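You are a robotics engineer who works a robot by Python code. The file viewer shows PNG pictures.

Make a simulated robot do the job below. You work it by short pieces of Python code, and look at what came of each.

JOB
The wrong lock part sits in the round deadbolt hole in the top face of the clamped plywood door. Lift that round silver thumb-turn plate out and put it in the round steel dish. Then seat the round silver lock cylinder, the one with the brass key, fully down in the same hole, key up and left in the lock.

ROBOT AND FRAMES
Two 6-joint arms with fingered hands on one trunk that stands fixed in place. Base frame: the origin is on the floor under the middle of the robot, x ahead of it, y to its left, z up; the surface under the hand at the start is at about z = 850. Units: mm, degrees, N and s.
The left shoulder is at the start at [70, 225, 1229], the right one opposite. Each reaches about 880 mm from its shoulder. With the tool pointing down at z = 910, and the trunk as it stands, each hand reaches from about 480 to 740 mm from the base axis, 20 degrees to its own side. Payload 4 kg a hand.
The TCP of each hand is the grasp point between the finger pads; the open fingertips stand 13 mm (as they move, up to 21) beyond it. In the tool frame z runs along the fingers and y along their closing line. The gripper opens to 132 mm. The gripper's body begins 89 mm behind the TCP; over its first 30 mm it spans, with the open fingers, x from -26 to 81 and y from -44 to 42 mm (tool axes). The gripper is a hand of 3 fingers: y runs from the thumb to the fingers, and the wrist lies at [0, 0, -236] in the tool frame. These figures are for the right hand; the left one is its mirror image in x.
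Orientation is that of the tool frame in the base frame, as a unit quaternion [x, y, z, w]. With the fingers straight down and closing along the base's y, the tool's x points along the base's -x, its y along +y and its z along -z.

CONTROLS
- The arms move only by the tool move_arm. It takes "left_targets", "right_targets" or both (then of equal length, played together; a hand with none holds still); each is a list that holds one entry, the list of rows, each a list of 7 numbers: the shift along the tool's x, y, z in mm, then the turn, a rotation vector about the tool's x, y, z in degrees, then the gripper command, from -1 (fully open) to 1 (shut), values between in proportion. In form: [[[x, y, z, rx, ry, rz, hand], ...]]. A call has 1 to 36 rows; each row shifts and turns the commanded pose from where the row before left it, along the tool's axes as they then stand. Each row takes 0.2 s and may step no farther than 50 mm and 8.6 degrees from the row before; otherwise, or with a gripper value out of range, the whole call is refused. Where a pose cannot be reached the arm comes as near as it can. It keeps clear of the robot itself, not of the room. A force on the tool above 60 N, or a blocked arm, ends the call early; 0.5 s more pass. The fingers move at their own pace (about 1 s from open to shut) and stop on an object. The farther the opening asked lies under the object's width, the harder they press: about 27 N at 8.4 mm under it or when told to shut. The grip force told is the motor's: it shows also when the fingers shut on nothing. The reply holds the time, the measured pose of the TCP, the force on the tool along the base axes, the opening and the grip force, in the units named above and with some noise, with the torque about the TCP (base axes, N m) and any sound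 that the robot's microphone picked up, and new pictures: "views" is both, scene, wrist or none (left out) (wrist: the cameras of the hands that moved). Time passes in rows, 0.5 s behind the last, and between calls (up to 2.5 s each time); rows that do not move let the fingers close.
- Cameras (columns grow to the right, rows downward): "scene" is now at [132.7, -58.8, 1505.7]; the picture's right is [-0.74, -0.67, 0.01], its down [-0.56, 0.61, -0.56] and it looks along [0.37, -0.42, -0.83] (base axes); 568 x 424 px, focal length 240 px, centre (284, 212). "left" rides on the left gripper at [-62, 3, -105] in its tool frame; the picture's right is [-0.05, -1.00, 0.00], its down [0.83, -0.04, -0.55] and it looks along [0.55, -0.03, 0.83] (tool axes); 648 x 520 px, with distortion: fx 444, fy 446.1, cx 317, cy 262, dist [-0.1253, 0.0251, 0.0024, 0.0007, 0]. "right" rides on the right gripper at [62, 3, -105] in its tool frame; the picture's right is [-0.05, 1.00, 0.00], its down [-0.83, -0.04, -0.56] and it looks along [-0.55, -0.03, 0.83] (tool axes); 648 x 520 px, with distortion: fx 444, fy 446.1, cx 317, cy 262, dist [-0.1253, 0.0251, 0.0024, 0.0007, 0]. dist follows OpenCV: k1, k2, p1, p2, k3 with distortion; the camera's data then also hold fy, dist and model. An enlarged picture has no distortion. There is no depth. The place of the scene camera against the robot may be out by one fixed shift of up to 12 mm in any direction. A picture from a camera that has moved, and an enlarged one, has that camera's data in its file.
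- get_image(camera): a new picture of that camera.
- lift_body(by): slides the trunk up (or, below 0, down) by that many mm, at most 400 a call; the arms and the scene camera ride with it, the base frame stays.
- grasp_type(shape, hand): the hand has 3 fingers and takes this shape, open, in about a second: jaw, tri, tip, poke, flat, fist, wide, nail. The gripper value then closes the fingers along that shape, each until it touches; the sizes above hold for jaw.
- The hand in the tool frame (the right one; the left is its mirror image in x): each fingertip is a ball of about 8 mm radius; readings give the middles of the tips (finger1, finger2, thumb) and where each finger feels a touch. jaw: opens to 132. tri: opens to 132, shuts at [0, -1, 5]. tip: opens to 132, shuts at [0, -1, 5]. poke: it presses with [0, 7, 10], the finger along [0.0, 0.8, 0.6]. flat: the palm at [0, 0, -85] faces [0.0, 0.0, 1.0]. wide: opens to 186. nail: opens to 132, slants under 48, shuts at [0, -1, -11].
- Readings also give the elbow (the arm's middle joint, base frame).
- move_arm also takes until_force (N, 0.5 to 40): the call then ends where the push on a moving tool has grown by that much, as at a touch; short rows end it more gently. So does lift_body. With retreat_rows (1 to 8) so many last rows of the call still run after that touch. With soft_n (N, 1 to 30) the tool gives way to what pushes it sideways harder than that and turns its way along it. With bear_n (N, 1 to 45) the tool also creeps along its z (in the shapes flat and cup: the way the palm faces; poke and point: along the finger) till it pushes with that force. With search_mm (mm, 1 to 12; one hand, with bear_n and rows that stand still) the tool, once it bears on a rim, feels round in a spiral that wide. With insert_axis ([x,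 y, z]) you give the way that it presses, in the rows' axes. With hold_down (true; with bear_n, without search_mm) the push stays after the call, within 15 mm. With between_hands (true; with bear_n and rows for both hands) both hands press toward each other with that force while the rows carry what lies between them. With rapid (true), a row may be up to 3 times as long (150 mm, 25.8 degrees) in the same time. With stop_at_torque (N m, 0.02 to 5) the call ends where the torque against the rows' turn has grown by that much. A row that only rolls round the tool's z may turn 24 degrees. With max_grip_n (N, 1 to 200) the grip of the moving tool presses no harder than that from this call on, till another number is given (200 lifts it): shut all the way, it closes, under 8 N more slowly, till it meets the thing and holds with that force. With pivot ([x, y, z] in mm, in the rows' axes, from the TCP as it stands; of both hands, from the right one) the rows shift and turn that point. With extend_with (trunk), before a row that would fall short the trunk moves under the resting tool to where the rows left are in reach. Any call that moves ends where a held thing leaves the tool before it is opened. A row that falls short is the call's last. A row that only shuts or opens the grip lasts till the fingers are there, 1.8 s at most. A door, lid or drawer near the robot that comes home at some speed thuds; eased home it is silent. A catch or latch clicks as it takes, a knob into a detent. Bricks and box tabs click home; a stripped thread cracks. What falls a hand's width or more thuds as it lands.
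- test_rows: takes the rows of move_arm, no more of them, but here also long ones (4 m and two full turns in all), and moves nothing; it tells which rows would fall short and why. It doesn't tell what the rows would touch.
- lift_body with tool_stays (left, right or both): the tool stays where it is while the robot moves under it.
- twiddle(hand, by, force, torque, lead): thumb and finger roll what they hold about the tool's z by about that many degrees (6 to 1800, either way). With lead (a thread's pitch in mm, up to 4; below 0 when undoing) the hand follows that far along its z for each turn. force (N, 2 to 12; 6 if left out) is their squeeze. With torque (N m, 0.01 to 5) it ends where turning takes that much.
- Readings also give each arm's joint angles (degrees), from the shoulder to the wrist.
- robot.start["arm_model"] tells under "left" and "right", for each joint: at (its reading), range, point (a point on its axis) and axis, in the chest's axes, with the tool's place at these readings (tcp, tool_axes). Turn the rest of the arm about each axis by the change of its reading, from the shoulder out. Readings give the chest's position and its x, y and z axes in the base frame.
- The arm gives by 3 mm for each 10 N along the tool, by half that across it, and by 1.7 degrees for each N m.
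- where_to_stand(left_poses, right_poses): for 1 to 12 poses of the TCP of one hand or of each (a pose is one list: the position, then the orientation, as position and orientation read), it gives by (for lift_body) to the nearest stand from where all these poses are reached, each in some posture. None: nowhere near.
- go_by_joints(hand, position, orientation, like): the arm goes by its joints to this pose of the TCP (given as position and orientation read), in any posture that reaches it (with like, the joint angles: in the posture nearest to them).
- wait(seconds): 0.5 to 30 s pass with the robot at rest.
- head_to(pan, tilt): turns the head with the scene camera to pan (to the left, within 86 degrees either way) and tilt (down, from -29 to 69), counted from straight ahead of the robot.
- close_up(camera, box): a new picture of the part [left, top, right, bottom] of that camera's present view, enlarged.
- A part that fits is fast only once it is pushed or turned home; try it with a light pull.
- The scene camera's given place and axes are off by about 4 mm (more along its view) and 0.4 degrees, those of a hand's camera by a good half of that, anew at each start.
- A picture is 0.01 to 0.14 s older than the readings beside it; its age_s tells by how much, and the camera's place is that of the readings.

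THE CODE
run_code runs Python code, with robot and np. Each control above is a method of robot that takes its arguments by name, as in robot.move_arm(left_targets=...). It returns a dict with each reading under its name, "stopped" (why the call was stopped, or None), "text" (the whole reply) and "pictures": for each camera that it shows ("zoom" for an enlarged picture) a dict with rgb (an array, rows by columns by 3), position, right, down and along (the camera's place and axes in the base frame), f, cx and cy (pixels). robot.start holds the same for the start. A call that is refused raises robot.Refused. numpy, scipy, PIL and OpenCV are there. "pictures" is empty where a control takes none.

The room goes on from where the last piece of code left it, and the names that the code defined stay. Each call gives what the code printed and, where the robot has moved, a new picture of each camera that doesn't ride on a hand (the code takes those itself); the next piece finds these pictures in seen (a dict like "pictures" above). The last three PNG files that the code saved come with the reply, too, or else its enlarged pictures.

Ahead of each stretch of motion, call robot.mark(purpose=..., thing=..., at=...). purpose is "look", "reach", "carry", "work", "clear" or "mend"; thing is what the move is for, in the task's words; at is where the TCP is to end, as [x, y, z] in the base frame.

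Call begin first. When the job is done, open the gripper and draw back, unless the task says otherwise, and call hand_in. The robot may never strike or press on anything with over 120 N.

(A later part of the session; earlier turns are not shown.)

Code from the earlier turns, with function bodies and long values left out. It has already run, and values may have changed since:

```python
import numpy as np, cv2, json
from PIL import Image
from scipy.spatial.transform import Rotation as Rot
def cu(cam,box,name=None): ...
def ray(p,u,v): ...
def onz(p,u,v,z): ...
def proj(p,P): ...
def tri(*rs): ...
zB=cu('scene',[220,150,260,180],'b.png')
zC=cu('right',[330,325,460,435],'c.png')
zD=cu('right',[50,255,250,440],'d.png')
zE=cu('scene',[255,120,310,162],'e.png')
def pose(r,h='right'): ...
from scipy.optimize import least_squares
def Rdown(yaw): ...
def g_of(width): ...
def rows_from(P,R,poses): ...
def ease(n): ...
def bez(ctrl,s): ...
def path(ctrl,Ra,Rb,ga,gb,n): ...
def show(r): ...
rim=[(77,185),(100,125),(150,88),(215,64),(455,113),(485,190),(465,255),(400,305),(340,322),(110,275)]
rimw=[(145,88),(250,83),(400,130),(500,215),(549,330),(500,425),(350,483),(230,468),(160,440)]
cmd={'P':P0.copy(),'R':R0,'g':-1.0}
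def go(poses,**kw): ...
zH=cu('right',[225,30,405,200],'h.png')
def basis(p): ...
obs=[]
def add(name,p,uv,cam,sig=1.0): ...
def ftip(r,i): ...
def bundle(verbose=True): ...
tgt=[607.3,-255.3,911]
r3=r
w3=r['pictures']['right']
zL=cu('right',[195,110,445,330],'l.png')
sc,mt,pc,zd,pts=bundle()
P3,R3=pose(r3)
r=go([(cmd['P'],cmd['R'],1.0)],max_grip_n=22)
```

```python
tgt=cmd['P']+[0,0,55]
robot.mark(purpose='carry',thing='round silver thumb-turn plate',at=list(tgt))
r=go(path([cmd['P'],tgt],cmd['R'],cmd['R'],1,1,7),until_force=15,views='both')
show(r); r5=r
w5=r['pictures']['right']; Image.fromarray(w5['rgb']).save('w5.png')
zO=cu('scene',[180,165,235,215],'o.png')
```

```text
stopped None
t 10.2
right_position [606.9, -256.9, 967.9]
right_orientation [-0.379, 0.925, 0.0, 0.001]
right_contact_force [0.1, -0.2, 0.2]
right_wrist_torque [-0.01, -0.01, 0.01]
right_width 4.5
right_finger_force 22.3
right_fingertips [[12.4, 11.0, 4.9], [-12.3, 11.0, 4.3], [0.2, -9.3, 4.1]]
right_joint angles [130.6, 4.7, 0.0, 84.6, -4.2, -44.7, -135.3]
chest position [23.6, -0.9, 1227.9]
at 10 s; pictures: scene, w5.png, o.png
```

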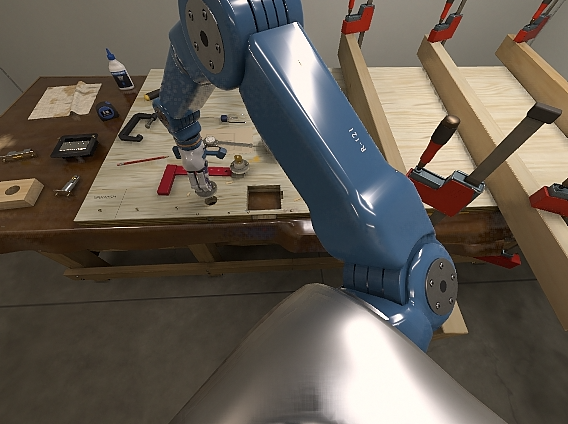

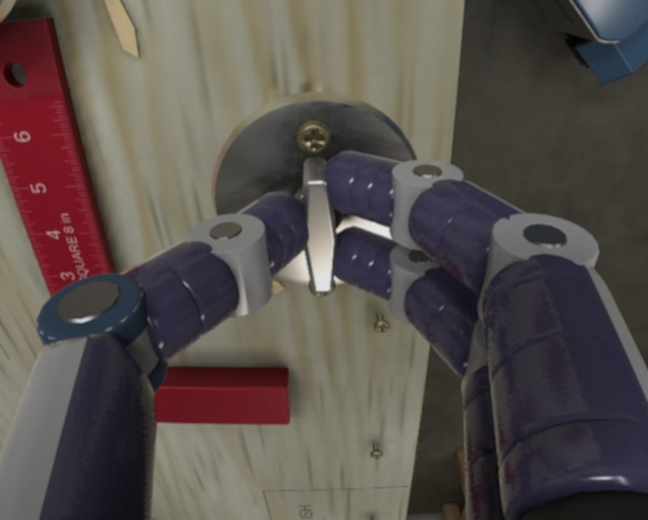

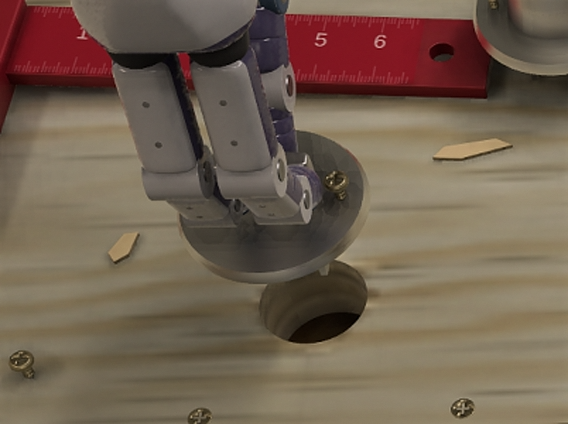

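```python
def cray(p,u,v,c):
    o,d=ray(p,u,v); B=basis(p)
    if c=='s': o2=o+sc[:3]; rv=sc[3:]
    else:
        e=pc.get(c,np.zeros(6)); o2=o+B.T@mt[:3]+e[:3]; rv=B.T@mt[3:]+e[3:]
    return o2,Rot.from_rotvec(rv,degrees=True).apply(d)
def conz(p,u,v,c,z):
    o,d=cray(p,u,v,c); return o+d*(z-o[2])/d[2]
def circ(P):
    P=np.array(P); c0=P[:,:2].mean(0)
    f=least_squares(lambda c:np.hypot(P[:,0]-c[0],P[:,1]-c[1])-c[2],[c0[0],c0[1],20]); return f.x,np.abs(f.fun).max()
zP=cu('scene',[198,186,224,208],'p.png')
for zz in (910,915,920,925,930):
    print(zz,circ([conz(zE,u,v,'s',zz) for u,v in rim]),circ([conz(zD,u,v,'w1',zz) for u,v in rimw]))
flo=[(125,275),(200,342),(280,374),(360,385),(450,366),(510,315)]
print('floor',circ([conz(zD,u,v,'w1',zd+3) for u,v in flo]))
for n,uv,h in [('washer',(283,175),4),('nut',(393,237),10),('bolt head',(200,262),10),('bolt end',(385,310),8)]:
    print(n,conz(zD,*uv,'w1',zd+h))
print('hole',circ([conz(zO,u,v,'s',zd) for u,v in [(260,312),(275,335),(305,343),(345,332),(367,300),(358,272),(338,262),(268,287)]]))
for zz in (910,915,920,925,930): print(zz,conz(zO,326,275,'s',zz))
```

```text
910 (array([ 623.13, -615.47,   77.62]), np.float64(2.638018689624616)) (array([ 626.7 , -609.7 ,   79.75]), np.float64(0.999602261168846))
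915 (array([ 619.03, -610.85,   76.97]), np.float64(2.6159867311913985)) (array([ 621.87, -606.45,   78.17]), np.float64(0.9798853481170227))
920 (array([ 614.93, -606.23,   76.32]), np.float64(2.5939547734827215)) (array([ 617.04, -603.19,   76.6 ]), np.float64(0.9601684348839115))
925 (array([ 610.83, -601.61,   75.67]), np.float64(2.5719228157191196)) (array([ 612.21, -599.93,   75.03]), np.float64(0.9404515216632916))
930 (array([ 606.72, -596.99,   75.02]), np.float64(2.5498908573393635)) (array([ 607.38, -596.67,   73.46]), np.float64(0.9207346086224248))
floor (array([ 616.67, -603.2 ,   64.95]), np.float64(0.31733740421323375))
washer [ 592.11 -605.66  892.23]
nut [ 611.58 -575.27  898.23]
bolt head [ 619.8  -636.13  898.23]
bolt end [ 642.99 -585.17  896.23]
hole (array([ 604.59, -255.52,   19.8 ]), np.float64(0.3214958220664563))
910 [ 594.25 -259.18  910.  ]
915 [ 590.39 -257.54  915.  ]
920 [ 586.53 -255.89  920.  ]
925 [ 582.67 -254.25  925.  ]
930 [ 578.81 -252.61  930.  ]
at 10 s; pictures: p.png
```

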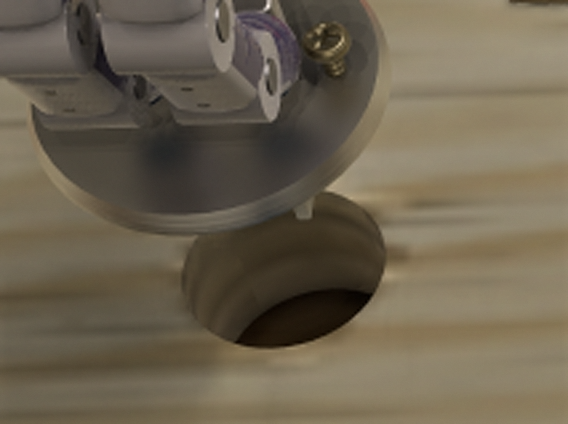

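```python
cc=(pts['csL']+pts['csR'])/2; print('cyl',cc)
for p,uv,c in [(zB,(246,346),'s'),(zB,(345,340),'s'),(zC,(258,21),'w1'),(zC,(265,25),'w1'),(zC,(207,62),'w1')]:
    q=conz(p,*uv,c,zd); d=q[:2]-cc[:2]; print(q,np.hypot(*d),np.degrees(np.arctan2(d[1],d[0])))
DC=np.array([617,-603.2])
def segd(P,a,b):
    a,b=np.array(a,float),np.array(b,float); t=np.clip(((P-a)@(b-a))/((b-a)@(b-a)),0,1); return np.linalg.norm(P-(a+t[:,None]*(b-a)),axis=1)
def clear(c,yaw,items):
    ang=np.radians(yaw+45+90*np.arange(4)); tips=c+18*np.c_[np.cos(ang),np.sin(ang)]
    P=np.vstack([tips[i]*(1-s)+tips[(i+1)%4]*s for i in range(4) for s in np.linspace(0,1,7)])
    cl=[segd(P,a,b).min()-rad for a,b,rad in items]
    return min(cl+[65-np.linalg.norm(P-DC,axis=1).max(),76-33-np.linalg.norm(c-DC)+2])
items=[((592.1,-605.7),(592.2,-605.7),12),((611.6,-575.3),(611.7,-575.3),10),((620,-636),(621,-634),10),((620,-636),(643,-585),5)]
for yaw in (-25,0,20,45,55,66):
    res=sorted([(clear(DC+[dx,dy],yaw,items),dx,dy) for dx in range(-46,47,2) for dy in range(-46,47,2) if 25<np.hypot(dx,dy)<47],reverse=True)
    print(yaw,[(round(a,1),b,c) for a,b,c in res[:5]])
for yaw in (0,45,60):
    poses=[([620,-420,1050],Rdown(45),1),([653,-620,1010],Rdown(yaw),1),([653,-620,940],Rdown(yaw),1)]
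    print(yaw,robot.test_rows(right_targets=[rows_from(cmd['P'],cmd['R'],poses)])['text'])
```

```text
cyl [ 625.52 -403.28  931.02]
[ 627.55 -387.84  888.23] 15.571445649757655 82.50564627129702
[ 611.22 -405.66  888.23] 14.49874221923222 -170.54751650728718
[ 610.11 -404.81  888.23] 15.487175166366628 -174.31121544734827
[ 611.04 -403.56  888.23] 14.482000161782462 -178.88165597994293
[ 619.16 -413.47  888.23] 12.011849924078009 -121.95941734802072
-25 [(np.float64(5.3), 36, -16), (np.float64(5.2), 38, -12), (np.float64(4.8), 36, -18), (np.float64(4.6), 38, -10), (np.float64(4.6), 40, -6)]
0 [(np.float64(4.3), -24, -32), (np.float64(3.8), -26, -32), (np.float64(3.8), -32, 26), (np.float64(3.4), -24, -34), (np.float64(3.2), 40, -12)]
20 [(np.float64(3.3), -34, 24), (np.float64(3.1), -24, -34), (np.float64(3.0), -32, 26), (np.float64(2.8), 38, -18), (np.float64(2.7), -32, 24)]
45 [(np.float64(3.6), 38, -16), (np.float64(3.4), 36, -20), (np.float64(3.2), 40, -12), (np.float64(3.2), 34, -24), (np.float64(3.0), 38, -18)]
55 [(np.float64(4.3), 38, -14), (np.float64(4.1), 36, -18), (np.float64(3.8), 36, -20), (np.float64(3.8), 40, -10), (np.float64(3.8), 38, -16)]
66 [(np.float64(5.4), 36, -16), (np.float64(5.2), 38, -12), (np.float64(4.8), 36, -18), (np.float64(4.7), 38, -10), (np.float64(4.6), 36, -14)]
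0 right hand would fall short: row 2, 3 (row 2: the arm is stretched; short by 92.0 mm and 20.0 degrees; no clear posture reaches the last pose from here; it does with the tool turned by [-21.0, -21.0, 0.0] degrees about the base axes; with extend_with the robot looks for a place from which the rows are in reach)
right fingertips at the last pose, as now bent (base frame): [[639.0, -611.0, 936.0], [663.0, -611.0, 936.0], [651.0, -631.0, 937.0]]
45 right hand would fall short: row 2, 3 (row 2: the arm is stretched; short by 93.0 mm and 0.0 degrees; no clear posture reaches the last pose from here; it does with the tool turned by [-21.0, -21.0, 0.0] degrees about the base axes; with extend_with the robot looks for a place from which the rows are in reach)
right fingertips at the last pose, as now bent (base frame): [[635.0, -622.0, 936.0], [652.0, -605.0, 936.0], [658.0, -628.0, 937.0]]
60 right hand would fall short: row 2, 3 (row 2: joint 6 at its end (1 is at the shoulder); short by 93.0 mm and 7.0 degrees; no clear posture reaches the last pose from here; it does with the tool turned by [-15.0, -26.0, 0.0] degrees about the base axes; with extend_with the robot looks for a place from which the rows are in reach)
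right fingertips at the last pose, as now bent (base frame): [[636.0, -626.0, 936.0], [648.0, -606.0, 936.0], [659.0, -626.0, 937.0]]
at 10 s; pictures: scene
```

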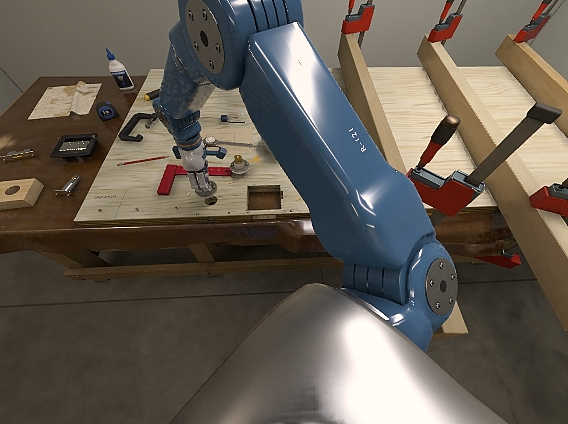

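```python
for xy in ((585,-577),(593,-635)):
  for yaw in (0,20,45):
    poses=[([590,-420,1040],Rdown((45+yaw)/2),1),([xy[0],xy[1],1000],Rdown(yaw),1),([xy[0],xy[1],940],Rdown(yaw),1)]
    print(xy,yaw,robot.test_rows(right_targets=[rows_from(cmd['P'],cmd['R'],poses)])['text'][:330])
def clear2(c,yaw,items,rf=17):
    ang=np.radians(yaw+45+90*np.arange(4)); tips=c+rf*np.c_[np.cos(ang),np.sin(ang)]
    P=np.vstack([tips[i]*(1-s)+tips[(i+1)%4]*s for i in range(4) for s in np.linspace(0,1,7)])
    cl=[segd(P,a,b).min()-rad for a,b,rad in items]
    return min(cl+[65-np.linalg.norm(P-DC,axis=1).max(),76-33-np.linalg.norm(c-DC)+2])
for yaw in (0,10,20,30,45):
    res=sorted([(clear2(DC+[dx,dy],yaw,items),dx,dy) for dx in range(-46,0,1) for dy in range(0,47,1) if 25<np.hypot(dx,dy)<47],reverse=True)
    print(yaw,[(round(float(a),1),b,c) for a,b,c in res[:3]])
```

```text
(585, -577) 0 every row is in reach
right fingertips at the last pose, as now bent (base frame): [[571.0, -567.0, 936.0], [595.0, -567.0, 936.0], [583.0, -587.0, 937.0]]
(585, -577) 20 every row is in reach
right fingertips at the last pose, as now bent (base frame): [[568.0, -572.0, 936.0], [591.0, -564.0, 936.0], [586.0, -587.0, 937.0]]
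(585, -577) 45 every row is in reach
right fingertips at the last pose, as now bent (base frame): [[567.0, -579.0, 936.0], [584.0, -562.0, 936.0], [590.0, -585.0, 937.0]]
(593, -635) 0 right hand would fall short: row 2, 3 (row 2: the arm is stretched; short by 31.0 mm and 3.0 degrees; no clear posture reaches the last pose from here; it does with the tool turned by [0.0, -30.0, 0.0] degrees about the base axes; with extend_with the robot looks for a place from which the rows are in reach)
right fingertips at 
(593, -635) 20 right hand would fall short: row 2, 3 (row 2: the arm is stretched; short by 30.0 mm and 2.0 degrees; no clear posture reaches the last pose from here; it does with the tool turned by [-28.0, -10.0, 0.0] degrees about the base axes; with extend_with the robot looks for a place from which the rows are in reach)
right fingertips a
(593, -635) 45 right hand would fall short: row 2, 3 (row 2: joint 6 at its end (1 is at the shoulder); short by 30.0 mm and 0.0 degrees; no clear posture reaches the last pose from here; it does with the tool turned by [-21.0, -21.0, 0.0] degrees about the base axes; with extend_with the robot looks for a place from which the rows are in reac
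0 [(3.8, -32, 26), (3.7, -31, 26), (3.6, -31, 27)]
10 [(4.4, -32, 25), (3.8, -31, 25), (3.8, -32, 26)]
20 [(4.1, -32, 25), (3.7, -33, 24), (3.6, -32, 26)]
30 [(3.4, -34, 24), (3.4, -33, 25), (3.1, -35, 23)]
45 [(2.0, -35, 25), (2.0, -36, 23), (1.9, -34, 25)]
at 10 s; pictures: scene
```

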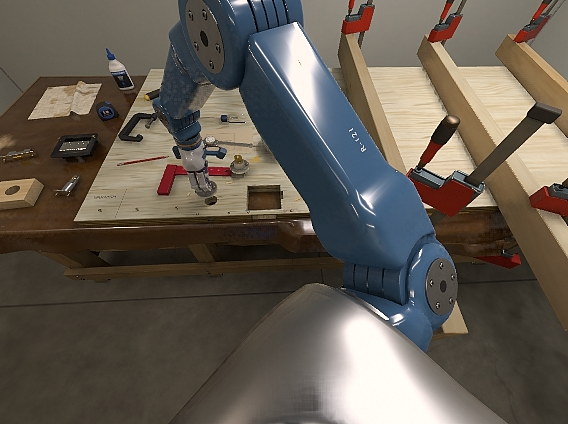

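```python
robot.mark(purpose='carry',thing='round silver thumb-turn plate',at=[585,-578,944])
tgt=[574,-498,1008]
r=go(path([cmd['P'],[590,-275,1015],[555,-390,1020],tgt],cmd['R'],Rdown(20),1,1,11),views='both')
show(r); r6=r
w6=r['pictures']['right']; Image.fromarray(w6['rgb']).save('w6.png')
zQ=cu('right',[0,20,290,260],'q.png')
```

```text
stopped None
t 12.8
right_position [571.9, -499.8, 1007.8]
right_orientation [-0.174, 0.985, 0.002, -0.001]
right_contact_force [0.6, 0.4, -0.5]
right_wrist_torque [-0.03, 0.03, -0.01]
right_width 4.5
right_finger_force 22.1
right_fingertips [[12.4, 11.0, 4.9], [-12.3, 11.0, 4.3], [0.2, -9.3, 4.1]]
right_joint angles [135.6, 37.9, 0.0, 72.0, -29.7, -59.7, -122.8]
chest position [23.7, -1.2, 1227.9]
at 13 s; pictures: scene, w6.png, q.png
```

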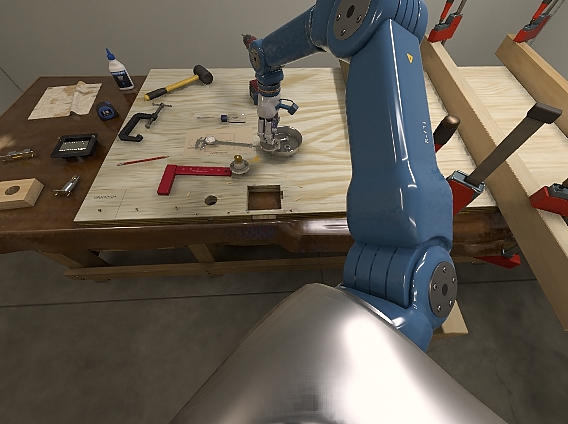

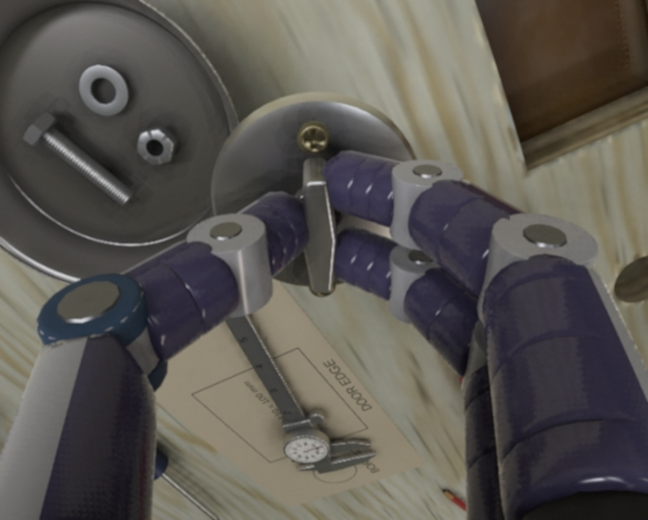

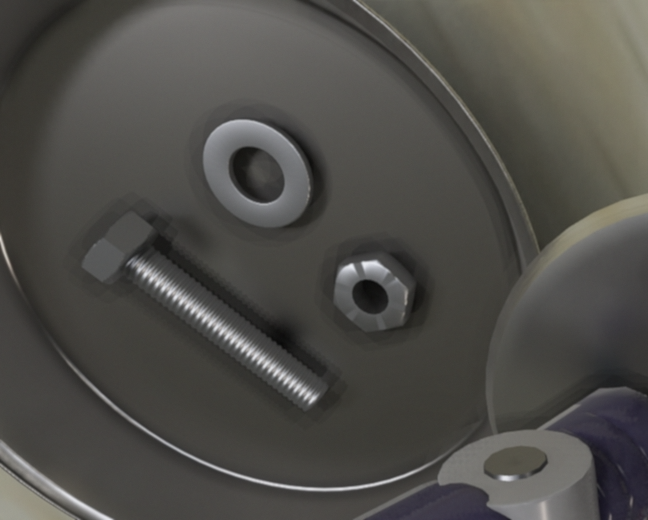

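```python
zR=cu('scene',[198,188,224,210],'r.png')
zS=cu('scene',[255,115,315,165],'s.png')
add('washer',zQ,(257,174),'w6'); add('washer',zD,(282,175),'w1')
add('nut',zQ,(370,297),'w6'); add('nut',zD,(393,239),'w1')
add('p1',w6,(527,171),'w6')
sc,mt,pc,zd,pts=bundle(False); print(sc,mt,zd,pc['w6'],pts['washer'],pts['nut'])
rim6=[(355,2),(420,62),(480,145),(520,215),(535,250),(0,462),(40,497),(75,518)]
flo6=[(2,250),(40,322),(100,395),(170,450),(250,481),(340,489),(420,470)]
for zz in (918,922,926): print(zz,circ([conz(zQ,u,v,'w6',zz) for u,v in rim6]),circ([conz(zD,u,v,'w1',zz) for u,v in rimw]))
print('floor',circ([conz(zQ,u,v,'w6',zd+3) for u,v in flo6]))
print('washer',circ([conz(zQ,u,v,'w6',pts['washer'][2]) for u,v in [(203,160),(240,119),(290,143),(311,190),(275,227),(225,207)]]))
print('nut',[conz(zQ,u,v,'w6',pts['nut'][2]) for u,v in [(338,265),(380,259),(409,290),(402,324),(364,332),(334,303)]])
print('bolt',conz(zQ,118,250,'w6',zd+11),conz(zQ,318,393,'w6',zd+8))
```

```text
[-1.2  -2.45  4.04 -0.06  0.17 -0.43] [ 1.03  1.11  0.67 -0.02  0.12 -0.08] 886.7635079788334 [ 0.13  0.26  0.08  0.17 -0.07  0.04] [ 582.86 -600.21  903.47] [ 602.24 -571.07  909.21]
918 (array([ 613.83, -603.68,   78.28]), np.float64(0.8690399422662125)) (array([ 618.4 , -605.45,   77.17]), np.float64(0.9993554254910748))
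922 (array([ 611.76, -601.95,   76.69]), np.float64(0.8513081611424695)) (array([ 614.54, -602.83,   75.91]), np.float64(0.9830634182715983))
926 (array([ 609.68, -600.22,   75.09]), np.float64(0.8335763802429739)) (array([ 610.69, -600.21,   74.66]), np.float64(0.9667714102953511))
floor (array([ 613.71, -602.61,   65.37]), np.float64(0.7775185310028974))
washer (array([ 583.14, -600.18,   11.83]), np.float64(0.21421109814495232))
nut [array([ 596.53, -579.11,  909.21]), array([ 592.16, -569.75,  909.21]), array([ 597.7 , -562.29,  909.21]), array([ 606.84, -562.91,  909.21]), array([ 611.69, -571.66,  909.21]), array([ 606.3 , -579.32,  909.21])]
bolt [ 613.38 -634.7   897.76] [ 640.44 -585.88  894.76]
at 13 s; pictures: r.png, s.png
```

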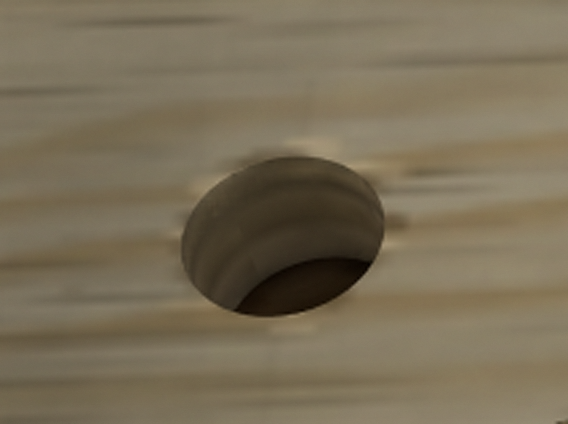

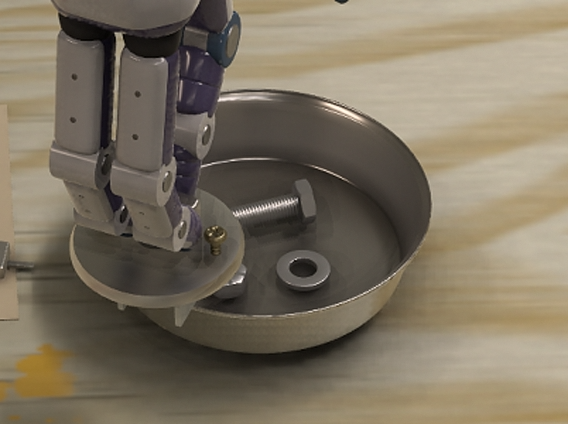

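```python
add('washer',zS,(303,268),'s')
add('psR6',zS,(216,235),'s'); add('psR6',w6,(314,137),'w6')
sc,mt,pc,zd,pts=bundle(False); print(sc,mt,zd,pc['w6'],pts['washer'],pts['nut'])
P6,R6=pose(r6); print('held screw',R6.inv().apply(pts['psR6']-P6))
rimS=[(230,91),(300,95),(370,119),(415,160),(431,205),(420,247),(380,288),(310,312),(250,316),(200,308)]
for zz in (922,926,930,934): print(zz,circ([conz(zQ,u,v,'w6',zz) for u,v in rim6])[0],circ([conz(zD,u,v,'w1',zz) for u,v in rimw])[0],circ([conz(zS,u,v,'s',zz) for u,v in rimS])[0])
floS=[(215,161),(260,158),(310,167),(360,192),(395,235)]
for zz in (890,895,900,905): print(zz,circ([conz(zQ,u,v,'w6',zz) for u,v in flo6])[0],circ([conz(zD,u,v,'w1',zz) for u,v in flo])[0],circ([conz(zS,u,v,'s',zz) for u,v in floS])[0])
# stub feet of the held plate
for uv in ((122,307),(180,325)):
    for zz in (950,955,960):
        q=conz(zS,*uv,'s',zz); d=R6.inv().apply(q-P6)-[0,2,0]; print(uv,zz,d,np.hypot(d[0],d[1]))
```

```text
[-1.4  -2.46  3.92 -0.06  0.15 -0.43] [ 1.02  1.16  0.67 -0.02  0.12 -0.07] 886.735379508 [ 0.15  0.28  0.1   0.16 -0.06  0.03] [ 583.   -600.42  903.07] [ 602.37 -571.19  908.93]
held screw [24.96  0.93  9.72]
922 [ 611.77 -602.     76.69] [ 614.41 -602.8    75.87] [ 612.36 -604.59   75.13]
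926 [ 609.7  -600.26   75.09] [ 610.55 -600.19   74.62] [ 609.09 -600.89   74.62]
930 [ 607.63 -598.53   73.5 ] [ 606.7  -597.57   73.36] [ 605.81 -597.2    74.1 ]
934 [ 605.56 -596.8    71.9 ] [ 602.84 -594.95   72.1 ] [ 602.54 -593.5    73.59]
890 [ 613.59 -602.58   65.32] [ 616.92 -604.91   65.25] [ 615.95 -602.69   67.29]
895 [ 611.33 -600.71   63.86] [ 612.62 -601.98   64.06] [ 612.04 -598.33   66.74]
900 [ 609.07 -598.84   62.41] [ 608.31 -599.06   62.86] [ 608.13 -593.96   66.2 ]
905 [ 606.81 -596.97   60.95] [ 604.01 -596.13   61.67] [ 604.22 -589.59   65.66]
(122, 307) 950 [-15.66   0.16  57.79] 15.65681062919879
(122, 307) 955 [-13.15   5.18  52.81] 14.137235298899142
(122, 307) 960 [-10.65  10.21  47.84] 14.753661932241737
(180, 325) 950 [ 9.77  0.71 57.82] 9.798572410332966
(180, 325) 955 [12.05  5.73 52.85] 13.342760869763223
(180, 325) 960 [14.33 10.75 47.87] 17.9125335077579
at 13 s; pictures: none, as the robot has not moved
```

```python
print('flange',circ([conz(zH,u,v,'w2',zd+2) for u,v in [(98,265),(130,150),(215,62),(320,33),(440,68),(520,160),(547,265)]]))
off=cmd['P']-pose(r6)[0]; print(off)
tgt=np.array([578.5,-576,966])+[off[0],off[1],0]
robot.mark(purpose='carry',thing='round silver thumb-turn plate',at=[578.5,-576,948])
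poses=path([cmd['P'],[tgt[0],tgt[1]+10,1010],[tgt[0],tgt[1],1005],tgt],cmd['R'],Rdown(10),1,1,9)
for p in poses: print(p[0])
print(robot.test_rows(right_targets=[rows_from(cmd['P'],cmd['R'],poses)])['text'][:200])
r=go(poses,views='both')
show(r); r7=r
w7=r['pictures']['right']; Image.fromarray(w7['rgb']).save('w7.png')
zT=cu('scene',[255,115,315,165],'t.png')
```

```text
flange (array([ 606.05, -256.61,   33.  ]), np.float64(0.29281658328311266))
[2.1 1.8 0.2]
[ 574.31 -501.15 1008.09]
[ 575.2  -510.2  1008.29]
[ 576.54 -524.09 1008.34]
[ 578.11 -541.1  1007.47]
[ 579.6  -558.73 1003.45]
[ 580.44 -570.64  991.8 ]
[ 580.59 -573.72  978.25]
[ 580.6  -574.18  969.16]
[ 580.6 -574.2  966. ]
every row is in reach
right fingertips at the last pose, as now bent (base frame): [[565.0, -567.0, 961.0], [589.0, -563.0, 961.0], [580.0, -584.0, 962.0]]
stopped None
t 15.0
right_position [580.5, -576.0, 965.7]
right_orientation [-0.085, 0.996, 0.003, 0.001]
right_contact_force [-0.5, -0.4, -1.0]
right_wrist_torque [0.0, -0.05, 0.01]
right_width 4.6
right_finger_force 21.4
right_fingertips [[12.4, 9.9, 5.9], [-12.3, 11.0, 4.3], [0.2, -9.3, 4.1]]
right_joint angles [121.1, 40.8, 0.0, 52.4, -21.1, -62.9, -126.6]
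chest position [23.9, -1.1, 1227.9]
at 15 s; pictures: scene, w7.png, t.png
```

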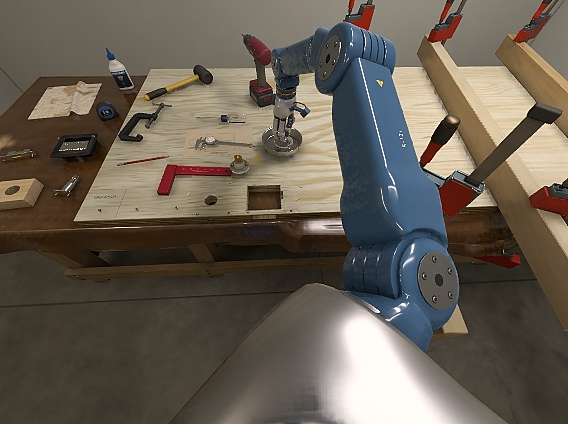

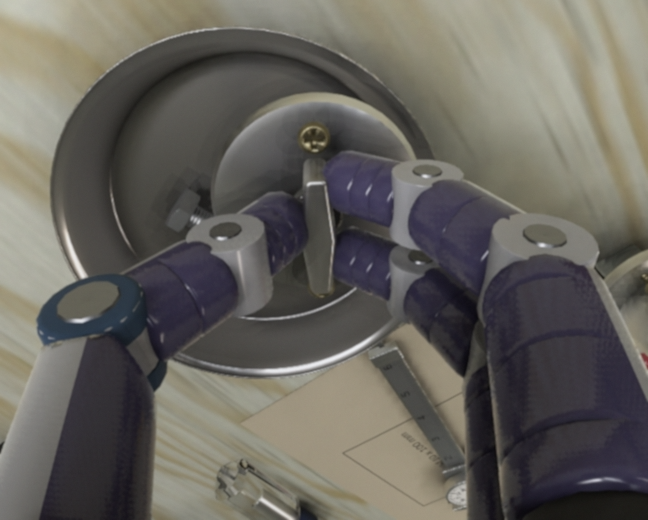

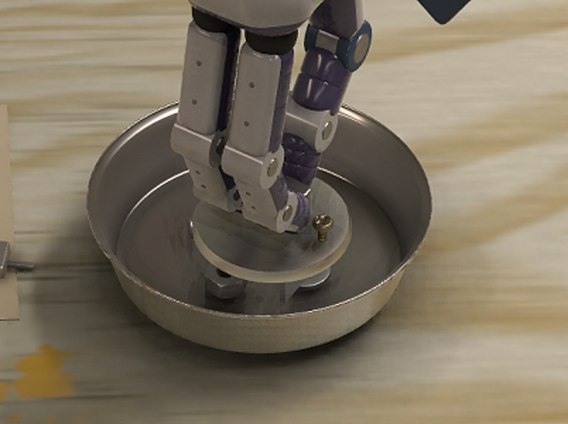

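```python
rim7=[(51,185),(75,108),(130,55),(230,27),(320,45),(390,92),(430,152),(75,270),(200,369),(270,375),(350,356)]
for zz in (926,928,930): print(zz,circ([conz(w7,u,v,'w7',zz) for u,v in rim7]))
P7,R7=pose(r7)
print('plate',circ([conz(w7,u,v,'w7',P7[2]-23) for u,v in [(211,195),(222,150),(260,110),(315,92),(370,105),(410,148)]]), P7+R7.apply([0.3,1,23]))
print('screw',conz(w7,314,137,'w7',P7[2]-10),conz(zT,322,222,'s',P7[2]-10))
print('nut',conz(zT,226,277,'s',909))
```

```text
926 (array([ 608.02, -599.27,   74.59]), np.float64(1.1846626943953709))
928 (array([ 606.77, -599.05,   73.56]), np.float64(1.168243041035808))
930 (array([ 605.52, -598.84,   72.53]), np.float64(1.151823387339121))
plate (array([ 579.66, -575.81,   33.23]), np.float64(0.39315007983370265)) [ 580.07 -574.92  942.71]
screw [ 555.18 -579.52  955.7 ] [ 556.51 -579.73  955.7 ]
nut [ 599.28 -567.87  909.  ]
at 15 s; pictures: none, as the robot has not moved
```

```python
a=cmd['P'].copy()
poses=[(a+[-1.5,-0.3,-3],cmd['R'],1),(a+[-2.2,-0.5,-7],cmd['R'],1)]+[(a+[-2.2,-0.5,-7-2.5*i],cmd['R'],1) for i in range(1,8)]
r=go(poses,until_force=3,views='both')
show(r); r8=r
w8=r['pictures']['right']; Image.fromarray(w8['rgb']).save('w8.png')
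zU=cu('scene',[255,115,315,165],'u.png')
```

```text
stopped stopped in row 7 (right hand): the force on the tool changed by as much as was asked; the commanded pose now lies on the row's line, as far along as the tool got
t 16.9
right_position [576.3, -576.0, 951.4]
right_orientation [-0.086, 0.996, 0.003, 0.001]
right_contact_force [0.1, -0.5, 0.0]
right_wrist_torque [0.01, 0.03, 0.03]
right_width 5.1
right_finger_force 22.1
right_fingertips [[12.0, 10.1, 4.2], [-12.3, 11.0, 4.3], [0.2, -9.3, 4.1]]
right_joint angles [120.1, 41.2, 0.0, 53.5, -21.0, -61.0, -126.6]
chest position [23.4, -0.9, 1227.8]
at 17 s; pictures: scene, w8.png, u.png
```

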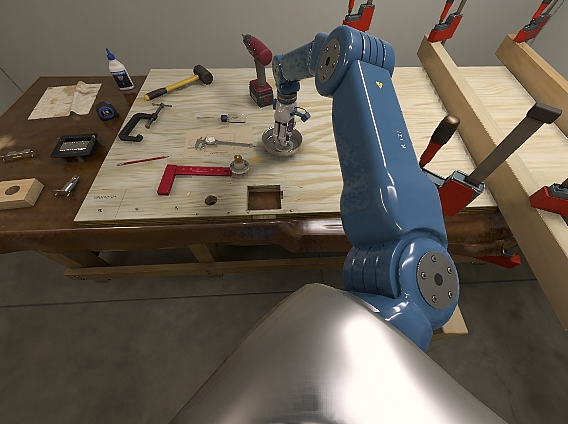

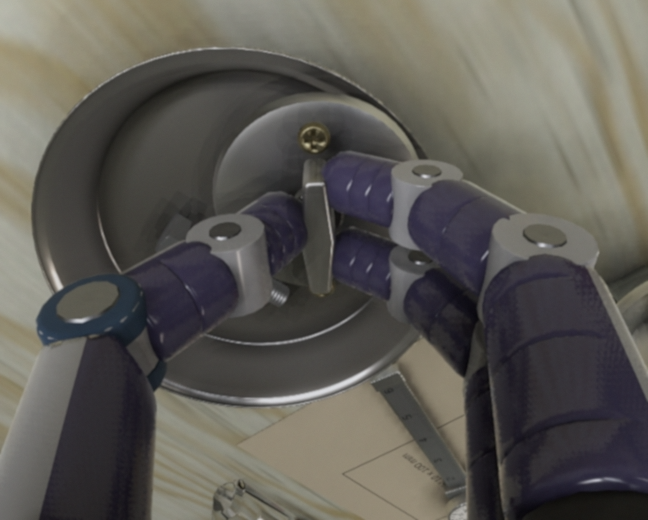

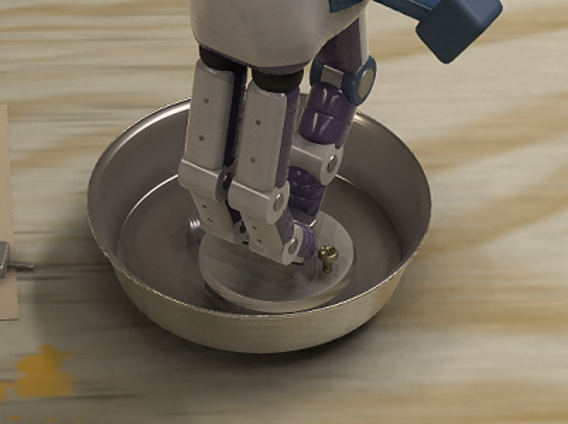

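```python
a=cmd['P'].copy(); Ra=cmd['R']
tgt=a+[0,3,45]
robot.mark(purpose='clear',thing='round silver thumb-turn plate',at=list(tgt))
poses=[(a,Ra,g_of(14)),(a,Ra,g_of(28))]+path([a,a+[0,0,30],tgt],Ra,Ra,g_of(30),g_of(50),5)
r=go(poses,views='both')
show(r); r9=r; print([l for l in r['text'].split('\n') if 'sound' in l or 'hear' in l])
w9=r['pictures']['right']; Image.fromarray(w9['rgb']).save('w9.png')
zV=cu('scene',[255,115,315,165],'v.png')
```

```text
stopped None
t 19.7
right_position [576.1, -571.8, 996.9]
right_orientation [-0.086, 0.996, 0.003, 0.001]
right_contact_force [0.0, -0.4, 0.0]
right_wrist_torque [-0.01, 0.0, -0.02]
right_width 49.6
right_finger_force 0.0
right_fingertips [[12.0, 33.1, 5.2], [-11.9, 33.3, 5.3], [0.1, -34.5, 4.0]]
right_joint angles [126.6, 41.5, 0.0, 55.3, -24.7, -65.1, -124.5]
chest position [23.4, -0.9, 1227.9]
[]
at 20 s; pictures: scene, w9.png, v.png
```

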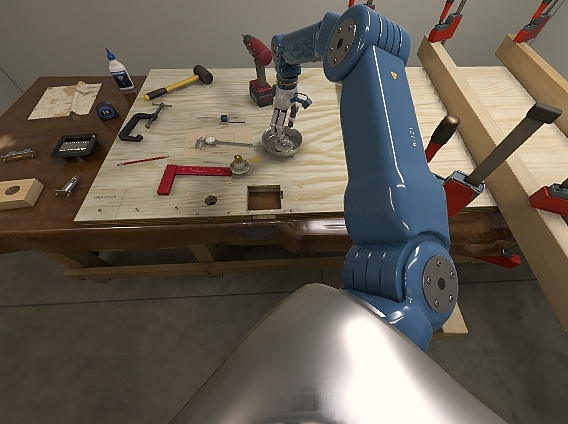

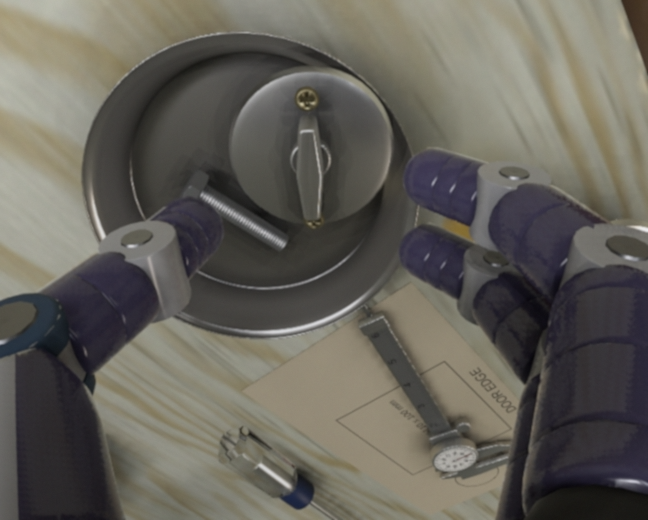

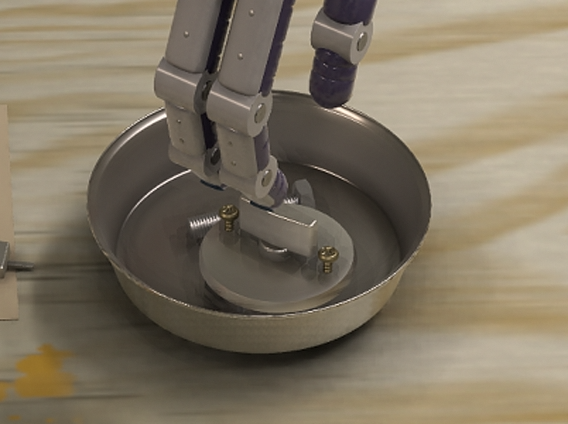

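```python
cc=(pts['csL']+pts['csR'])/2; d=pts['csL']-pts['csR']; yawc=np.degrees(np.arctan2(d[1],d[0])); print(cc,yawc)
topC=[(203,320),(225,268),(300,245),(370,262),(405,305),(395,345),(215,352)]
topB=[(200,170),(215,195),(265,210),(320,190),(334,160)]
flC=[(92,220),(115,150),(200,90),(300,74),(400,105),(465,175),(470,240),(130,305),(195,342)]
flB=[(147,235),(165,285),(215,315),(280,322),(360,297),(408,245),(412,205),(385,160)]
for zz in (938,942,946): print('top',zz,circ([conz(zC,u,v,'w1',zz) for u,v in topC])[0],circ([conz(zB,u,v,'s',zz) for u,v in topB])[0])
for zz in (918,921,924): print('fl',zz,circ([conz(zC,u,v,'w1',zz) for u,v in flC])[0],circ([conz(zB,u,v,'s',zz) for u,v in flB])[0])
print('key',tri(cray(zB,220,73,'s'),cray(zC,379,462,'w1')),tri(cray(zB,285,72,'s'),cray(zC,296,440,'w1')))
tgt=np.array([626.5,-402.5,995])
robot.mark(purpose='reach',thing='round silver lock cylinder',at=[625.5,-403.3,937])
r=go(path([cmd['P'],[590,-520,1015],[626,-425,1020],tgt],cmd['R'],Rdown(46),cmd['g'],g_of(62),9),views='both')
show(r); r10=r
w10=r['pictures']['right']; Image.fromarray(w10['rgb']).save('w10.png')
zW=cu('right',[205,50,425,270],'w.png')
zX=cu('scene',[215,135,265,180],'x.png')
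```

```text
[ 626.44 -404.19  929.65] 46.3331781228399
top 938 [ 628.6  -403.86   15.95] [ 627.41 -404.42   15.72]
top 942 [ 624.22 -404.59   15.66] [ 623.94 -402.02   15.61]
top 946 [ 619.84 -405.32   15.38] [ 620.47 -399.61   15.5 ]
fl 918 [ 627.63 -405.1    31.53] [ 627.03 -404.27   32.03]
fl 921 [ 624.63 -405.58   31.14] [ 624.52 -402.53   31.87]
fl 924 [ 621.62 -406.07   30.76] [ 622.   -400.79   31.7 ]
key (array([ 628.29, -397.14,  968.06]), [np.float64(1.7270251844786557), np.float64(1.7270251844785325)]) (array([ 620.69, -409.07,  967.65]), [np.float64(0.27478641142310406), np.float64(0.2747864114232033)])
stopped None
t 21.8
right_position [627.6, -403.1, 995.9]
right_orientation [-0.39, 0.921, -0.002, -0.004]
right_contact_force [-0.4, -0.1, 0.7]
right_wrist_torque [0.0, -0.01, 0.02]
right_width 61.1
right_finger_force 0.0
right_fingertips [[11.9, 37.9, 4.9], [-12.5, 39.4, 4.7], [0.3, -39.5, 4.1]]
right_joint angles [127.5, 22.1, 0.0, 68.1, -15.8, -57.4, -145.5]
chest position [23.6, -1.1, 1227.9]
at 22 s; pictures: scene, w10.png, w.png, x.png
```

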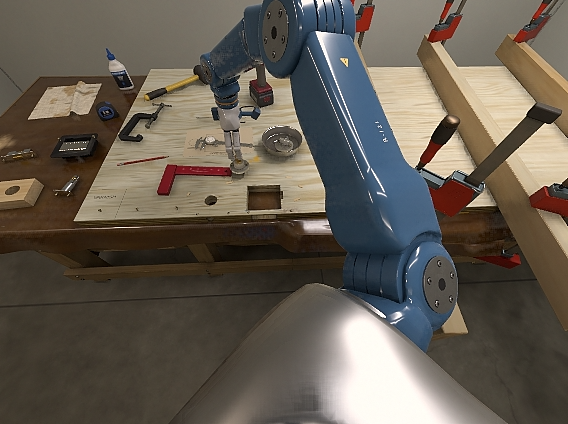

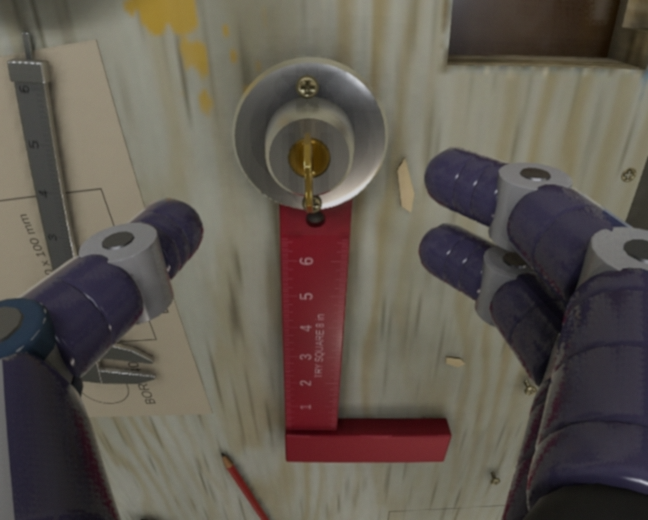

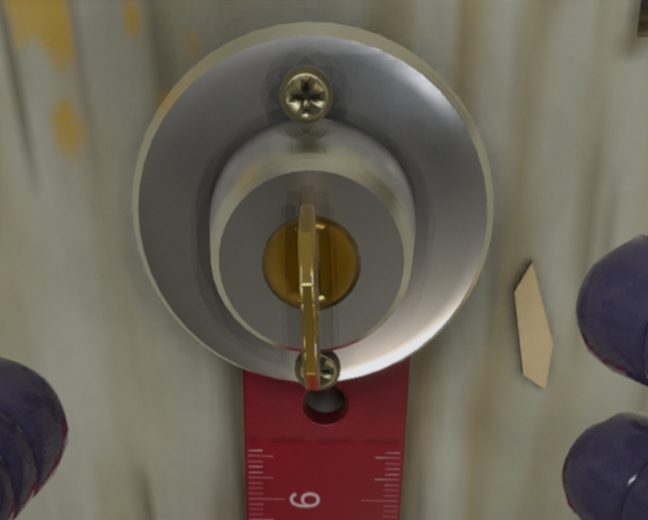

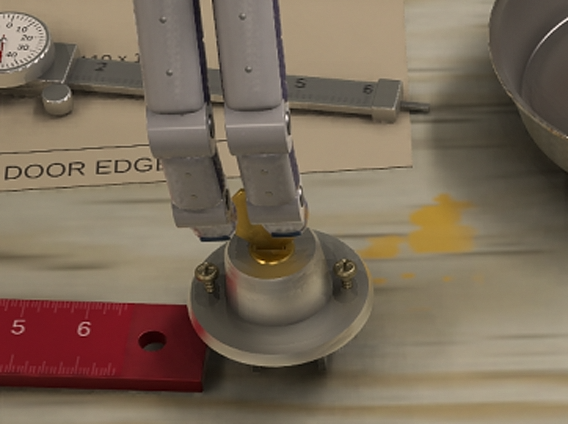

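```python
add('csR',zW,(305,97),'w10'); add('csL',zW,(317,370),'w10'); add('6',zW,(304,500),'w10'); add('chipL',zW,(545,389),'w10'); add('rulhole',zW,(325,405),'w10')
add('e2',w10,(629,175),'w10'); add('p1',w10,(446,68),'w10')
sc,mt,pc,zd,pts=bundle(False); print(sc,mt,zd,pc['w10'],pts['csL'],pts['csR'],pts['psL'],pts['psR'])
topW=[(218,262),(240,203),(310,171),(380,200),(403,262),(380,322),(250,328)]
flW=[(139,210),(165,122),(230,60),(312,40),(400,60),(465,125),(488,210),(440,325),(200,330)]
for zz in (938,940,942): print('top',zz,circ([conz(zW,u,v,'w10',zz) for u,v in topW])[0],circ([conz(zC,u,v,'w1',zz) for u,v in topC])[0],circ([conz(zB,u,v,'s',zz) for u,v in topB])[0])
for zz in (917,919,921): print('fl',zz,circ([conz(zW,u,v,'w10',zz) for u,v in flW])[0],circ([conz(zC,u,v,'w1',zz) for u,v in flC])[0],circ([conz(zB,u,v,'s',zz) for u,v in flB])[0])
holeR=[(181,250),(200,200),(250,164),(300,156),(355,172),(384,220),(365,275),(320,308),(265,317),(210,300)]
print('hole',circ([conz(zR,u,v,'s',zd) for u,v in holeR]))
print(cmd['P']-pose(r10)[0], (Rdown(46).inv()*pose(r10)[1]).as_rotvec(degrees=True))
```

```text
[ 0.94  0.88  3.37 -0.16  0.21 -0.67] [ 1.39  2.05  0.45  0.06  0.08 -0.02] 885.9116406724925 [ 0.12 -0.07  0.73 -0.11 -0.1   1.28] [ 644.71 -386.9   928.61] [ 611.01 -422.24  927.48] [ 623.76 -238.03  901.94] [ 588.86 -272.87  900.82]
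top 938 [ 628.02 -404.39   15.6 ] [ 628.78 -404.03   15.93] [ 627.32 -403.79   15.7 ]
top 940 [ 627.47 -404.88   15.41] [ 626.6  -404.39   15.79] [ 625.59 -402.58   15.65]
top 942 [ 626.92 -405.36   15.22] [ 624.42 -404.75   15.64] [ 623.86 -401.36   15.59]
fl 917 [ 627.51 -404.39   31.69] [ 628.73 -405.06   31.6 ] [ 627.78 -404.28   32.07]
fl 919 [ 627.03 -404.82   31.35] [ 626.74 -405.38   31.34] [ 626.11 -403.11   31.96]
fl 921 [ 626.54 -405.25   31.01] [ 624.75 -405.7    31.09] [ 624.44 -401.94   31.85]
hole (array([ 606.8 , -255.45,   20.2 ]), np.float64(0.3544388215334102))
[-1.1  0.6 -0.9] [0.03 0.51 0.1 ]
at 22 s; pictures: none, as the robot has not moved
```

```python
obs[:]=[o for o in obs if o[3]!='w10']
sc,mt,pc,zd,pts=bundle(False)
for n,p,uv in [('csR',zW,(305,97)),('csL',zW,(317,370)),('6',zW,(304,500)),('chipL',zW,(545,389)),('rulhole',zW,(325,405)),('e2',w10,(629,175)),('p1',w10,(446,68))]:
    print(n,pts[n],conz(p,*uv,'w10',pts[n][2])-pts[n])
print({k:v for k,v in w10.items() if k!='rgb'}); print({k:v for k,v in zW.items() if k!='rgb'})
P10,R10=pose(r10); print(P10+R10.apply([62,3,-105]),R10.apply([-0.05,1,0]))
```

```text
csR [ 609.44 -421.99  929.09] [ 1.1 -1.4  0. ]
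csL [ 643.43 -386.39  930.22] [ 0.87 -3.12  0.  ]
6 [ 684.09 -355.14  895.82] [ 0.28 -1.98  0.  ]
chipL [ 626.75 -332.7   887.  ] [ 0.15 -0.3   0.  ]
rulhole [ 662.7  -369.25  893.62] [ 0.14 -1.03  0.  ]
e2 [ 483.12 -305.05  886.82] [44.66 41.52  0.  ]
p1 [ 564.16 -376.94  886.48] [ 2.19 -0.91  0.  ]
{'position': array([ 582.2, -446.3, 1100.5]), 'right': array([-0.68,  0.73,  0.  ]), 'down': array([0.61, 0.57, 0.55]), 'along': array([ 0.4 ,  0.37, -0.84]), 'f': 444.0, 'cx': 317.0, 'cy': 262.0, 'fy': 446.1, 'dist': array([-0.13,  0.03,  0.  ,  0.  ,  0.  ]), 'model': 'radial', 'age_s': 0.039}
{'position': array([ 582.2, -446.3, 1100.5]), 'right': array([-0.68,  0.73,  0.  ]), 'down': array([0.61, 0.57, 0.55]), 'along': array([ 0.4 ,  0.37, -0.84]), 'f': 1011.9, 'cx': 329.1, 'cy': 501.5, 'age_s': 0.039}
[ 582.91 -444.82 1101.45] [-0.68  0.73 -0.  ]
at 22 s; pictures: none, as the robot has not moved
```

```python
add('csR',zW,(305,97),'w10'); add('csL',zW,(317,370),'w10'); add('6',zW,(304,500),'w10'); add('chipL',zW,(545,389),'w10'); add('rulhole',zW,(325,405),'w10'); add('p1',w10,(446,68),'w10')
sc,mt,pc,zd,pts=bundle(False); print(sc,mt,zd,pc['w10'],pts['csL'],pts['csR'],pts['psL'],pts['psR'])
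for zz in (938,940,942): print('top',zz,circ([conz(zW,u,v,'w10',zz) for u,v in topW])[0],circ([conz(zC,u,v,'w1',zz) for u,v in topC])[0],circ([conz(zB,u,v,'s',zz) for u,v in topB])[0])
for zz in (917,919,921): print('fl',zz,circ([conz(zW,u,v,'w10',zz) for u,v in flW])[0],circ([conz(zC,u,v,'w1',zz) for u,v in flC])[0],circ([conz(zB,u,v,'s',zz) for u,v in flB])[0])
print('hole',circ([conz(zR,u,v,'s',zd) for u,v in holeR]))
cc=(pts['csL']+pts['csR'])/2
tgt=np.array([cc[0]+0.5,cc[1]-0.3,935.5]); print(tgt)
robot.mark(purpose='reach',thing='round silver lock cylinder',at=list(tgt))
r=go(path([cmd['P'],[tgt[0],tgt[1],970],tgt],cmd['R'],Rdown(46),cmd['g'],g_of(54),7),views='both')
show(r); r11=r
w11=r['pictures']['right']; Image.fromarray(w11['rgb']).save('w11.png')
zY=cu('right',[165,70,465,330],'y.png')
zZ=cu('scene',[215,140,265,185],'z.png')
```

```text
[-0.15 -1.05  4.9  -0.06  0.23 -0.5 ] [ 1.19  2.06  0.97  0.03  0.06 -0.05] 885.669386139697 [-0.12  0.18  0.34 -0.03  0.01  0.13] [ 645.84 -387.4   927.59] [ 611.24 -422.39  927.44] [ 624.58 -238.01  901.25] [ 589.68 -272.97  900.13]
top 938 [ 628.49 -404.95   15.52] [ 628.78 -404.38   15.91] [ 627.79 -403.84   15.73]
top 940 [ 627.93 -405.42   15.33] [ 626.6  -404.74   15.76] [ 626.06 -402.64   15.67]
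top 942 [ 627.37 -405.9    15.14] [ 624.42 -405.1    15.62] [ 624.33 -401.44   15.62]
fl 917 [ 627.98 -404.88   31.55] [ 628.8  -405.44   31.57] [ 628.22 -404.27   32.1 ]
fl 919 [ 627.49 -405.31   31.21] [ 626.81 -405.76   31.32] [ 626.55 -403.11   31.99]
fl 921 [ 627.   -405.73   30.87] [ 624.81 -406.08   31.06] [ 624.88 -401.95   31.88]
hole (array([ 607.1 , -255.38,   20.23]), np.float64(0.34998089283360656))
[ 629.04 -405.2   935.5 ]
stopped None
t 23.7
right_position [630.8, -406.0, 935.5]
right_orientation [-0.393, 0.92, -0.002, -0.001]
right_contact_force [-0.1, 0.0, 0.9]
right_wrist_torque [-0.03, 0.0, -0.02]
right_width 55.8
right_finger_force 0.0
right_fingertips [[12.6, 35.8, 4.6], [-11.7, 35.5, 4.8], [0.0, -35.4, 4.3]]
right_joint angles [120.2, 22.1, 0.0, 66.4, -13.9, -51.6, -147.0]
chest position [23.6, -0.9, 1227.9]
at 24 s; pictures: scene, w11.png, y.png, z.png
```

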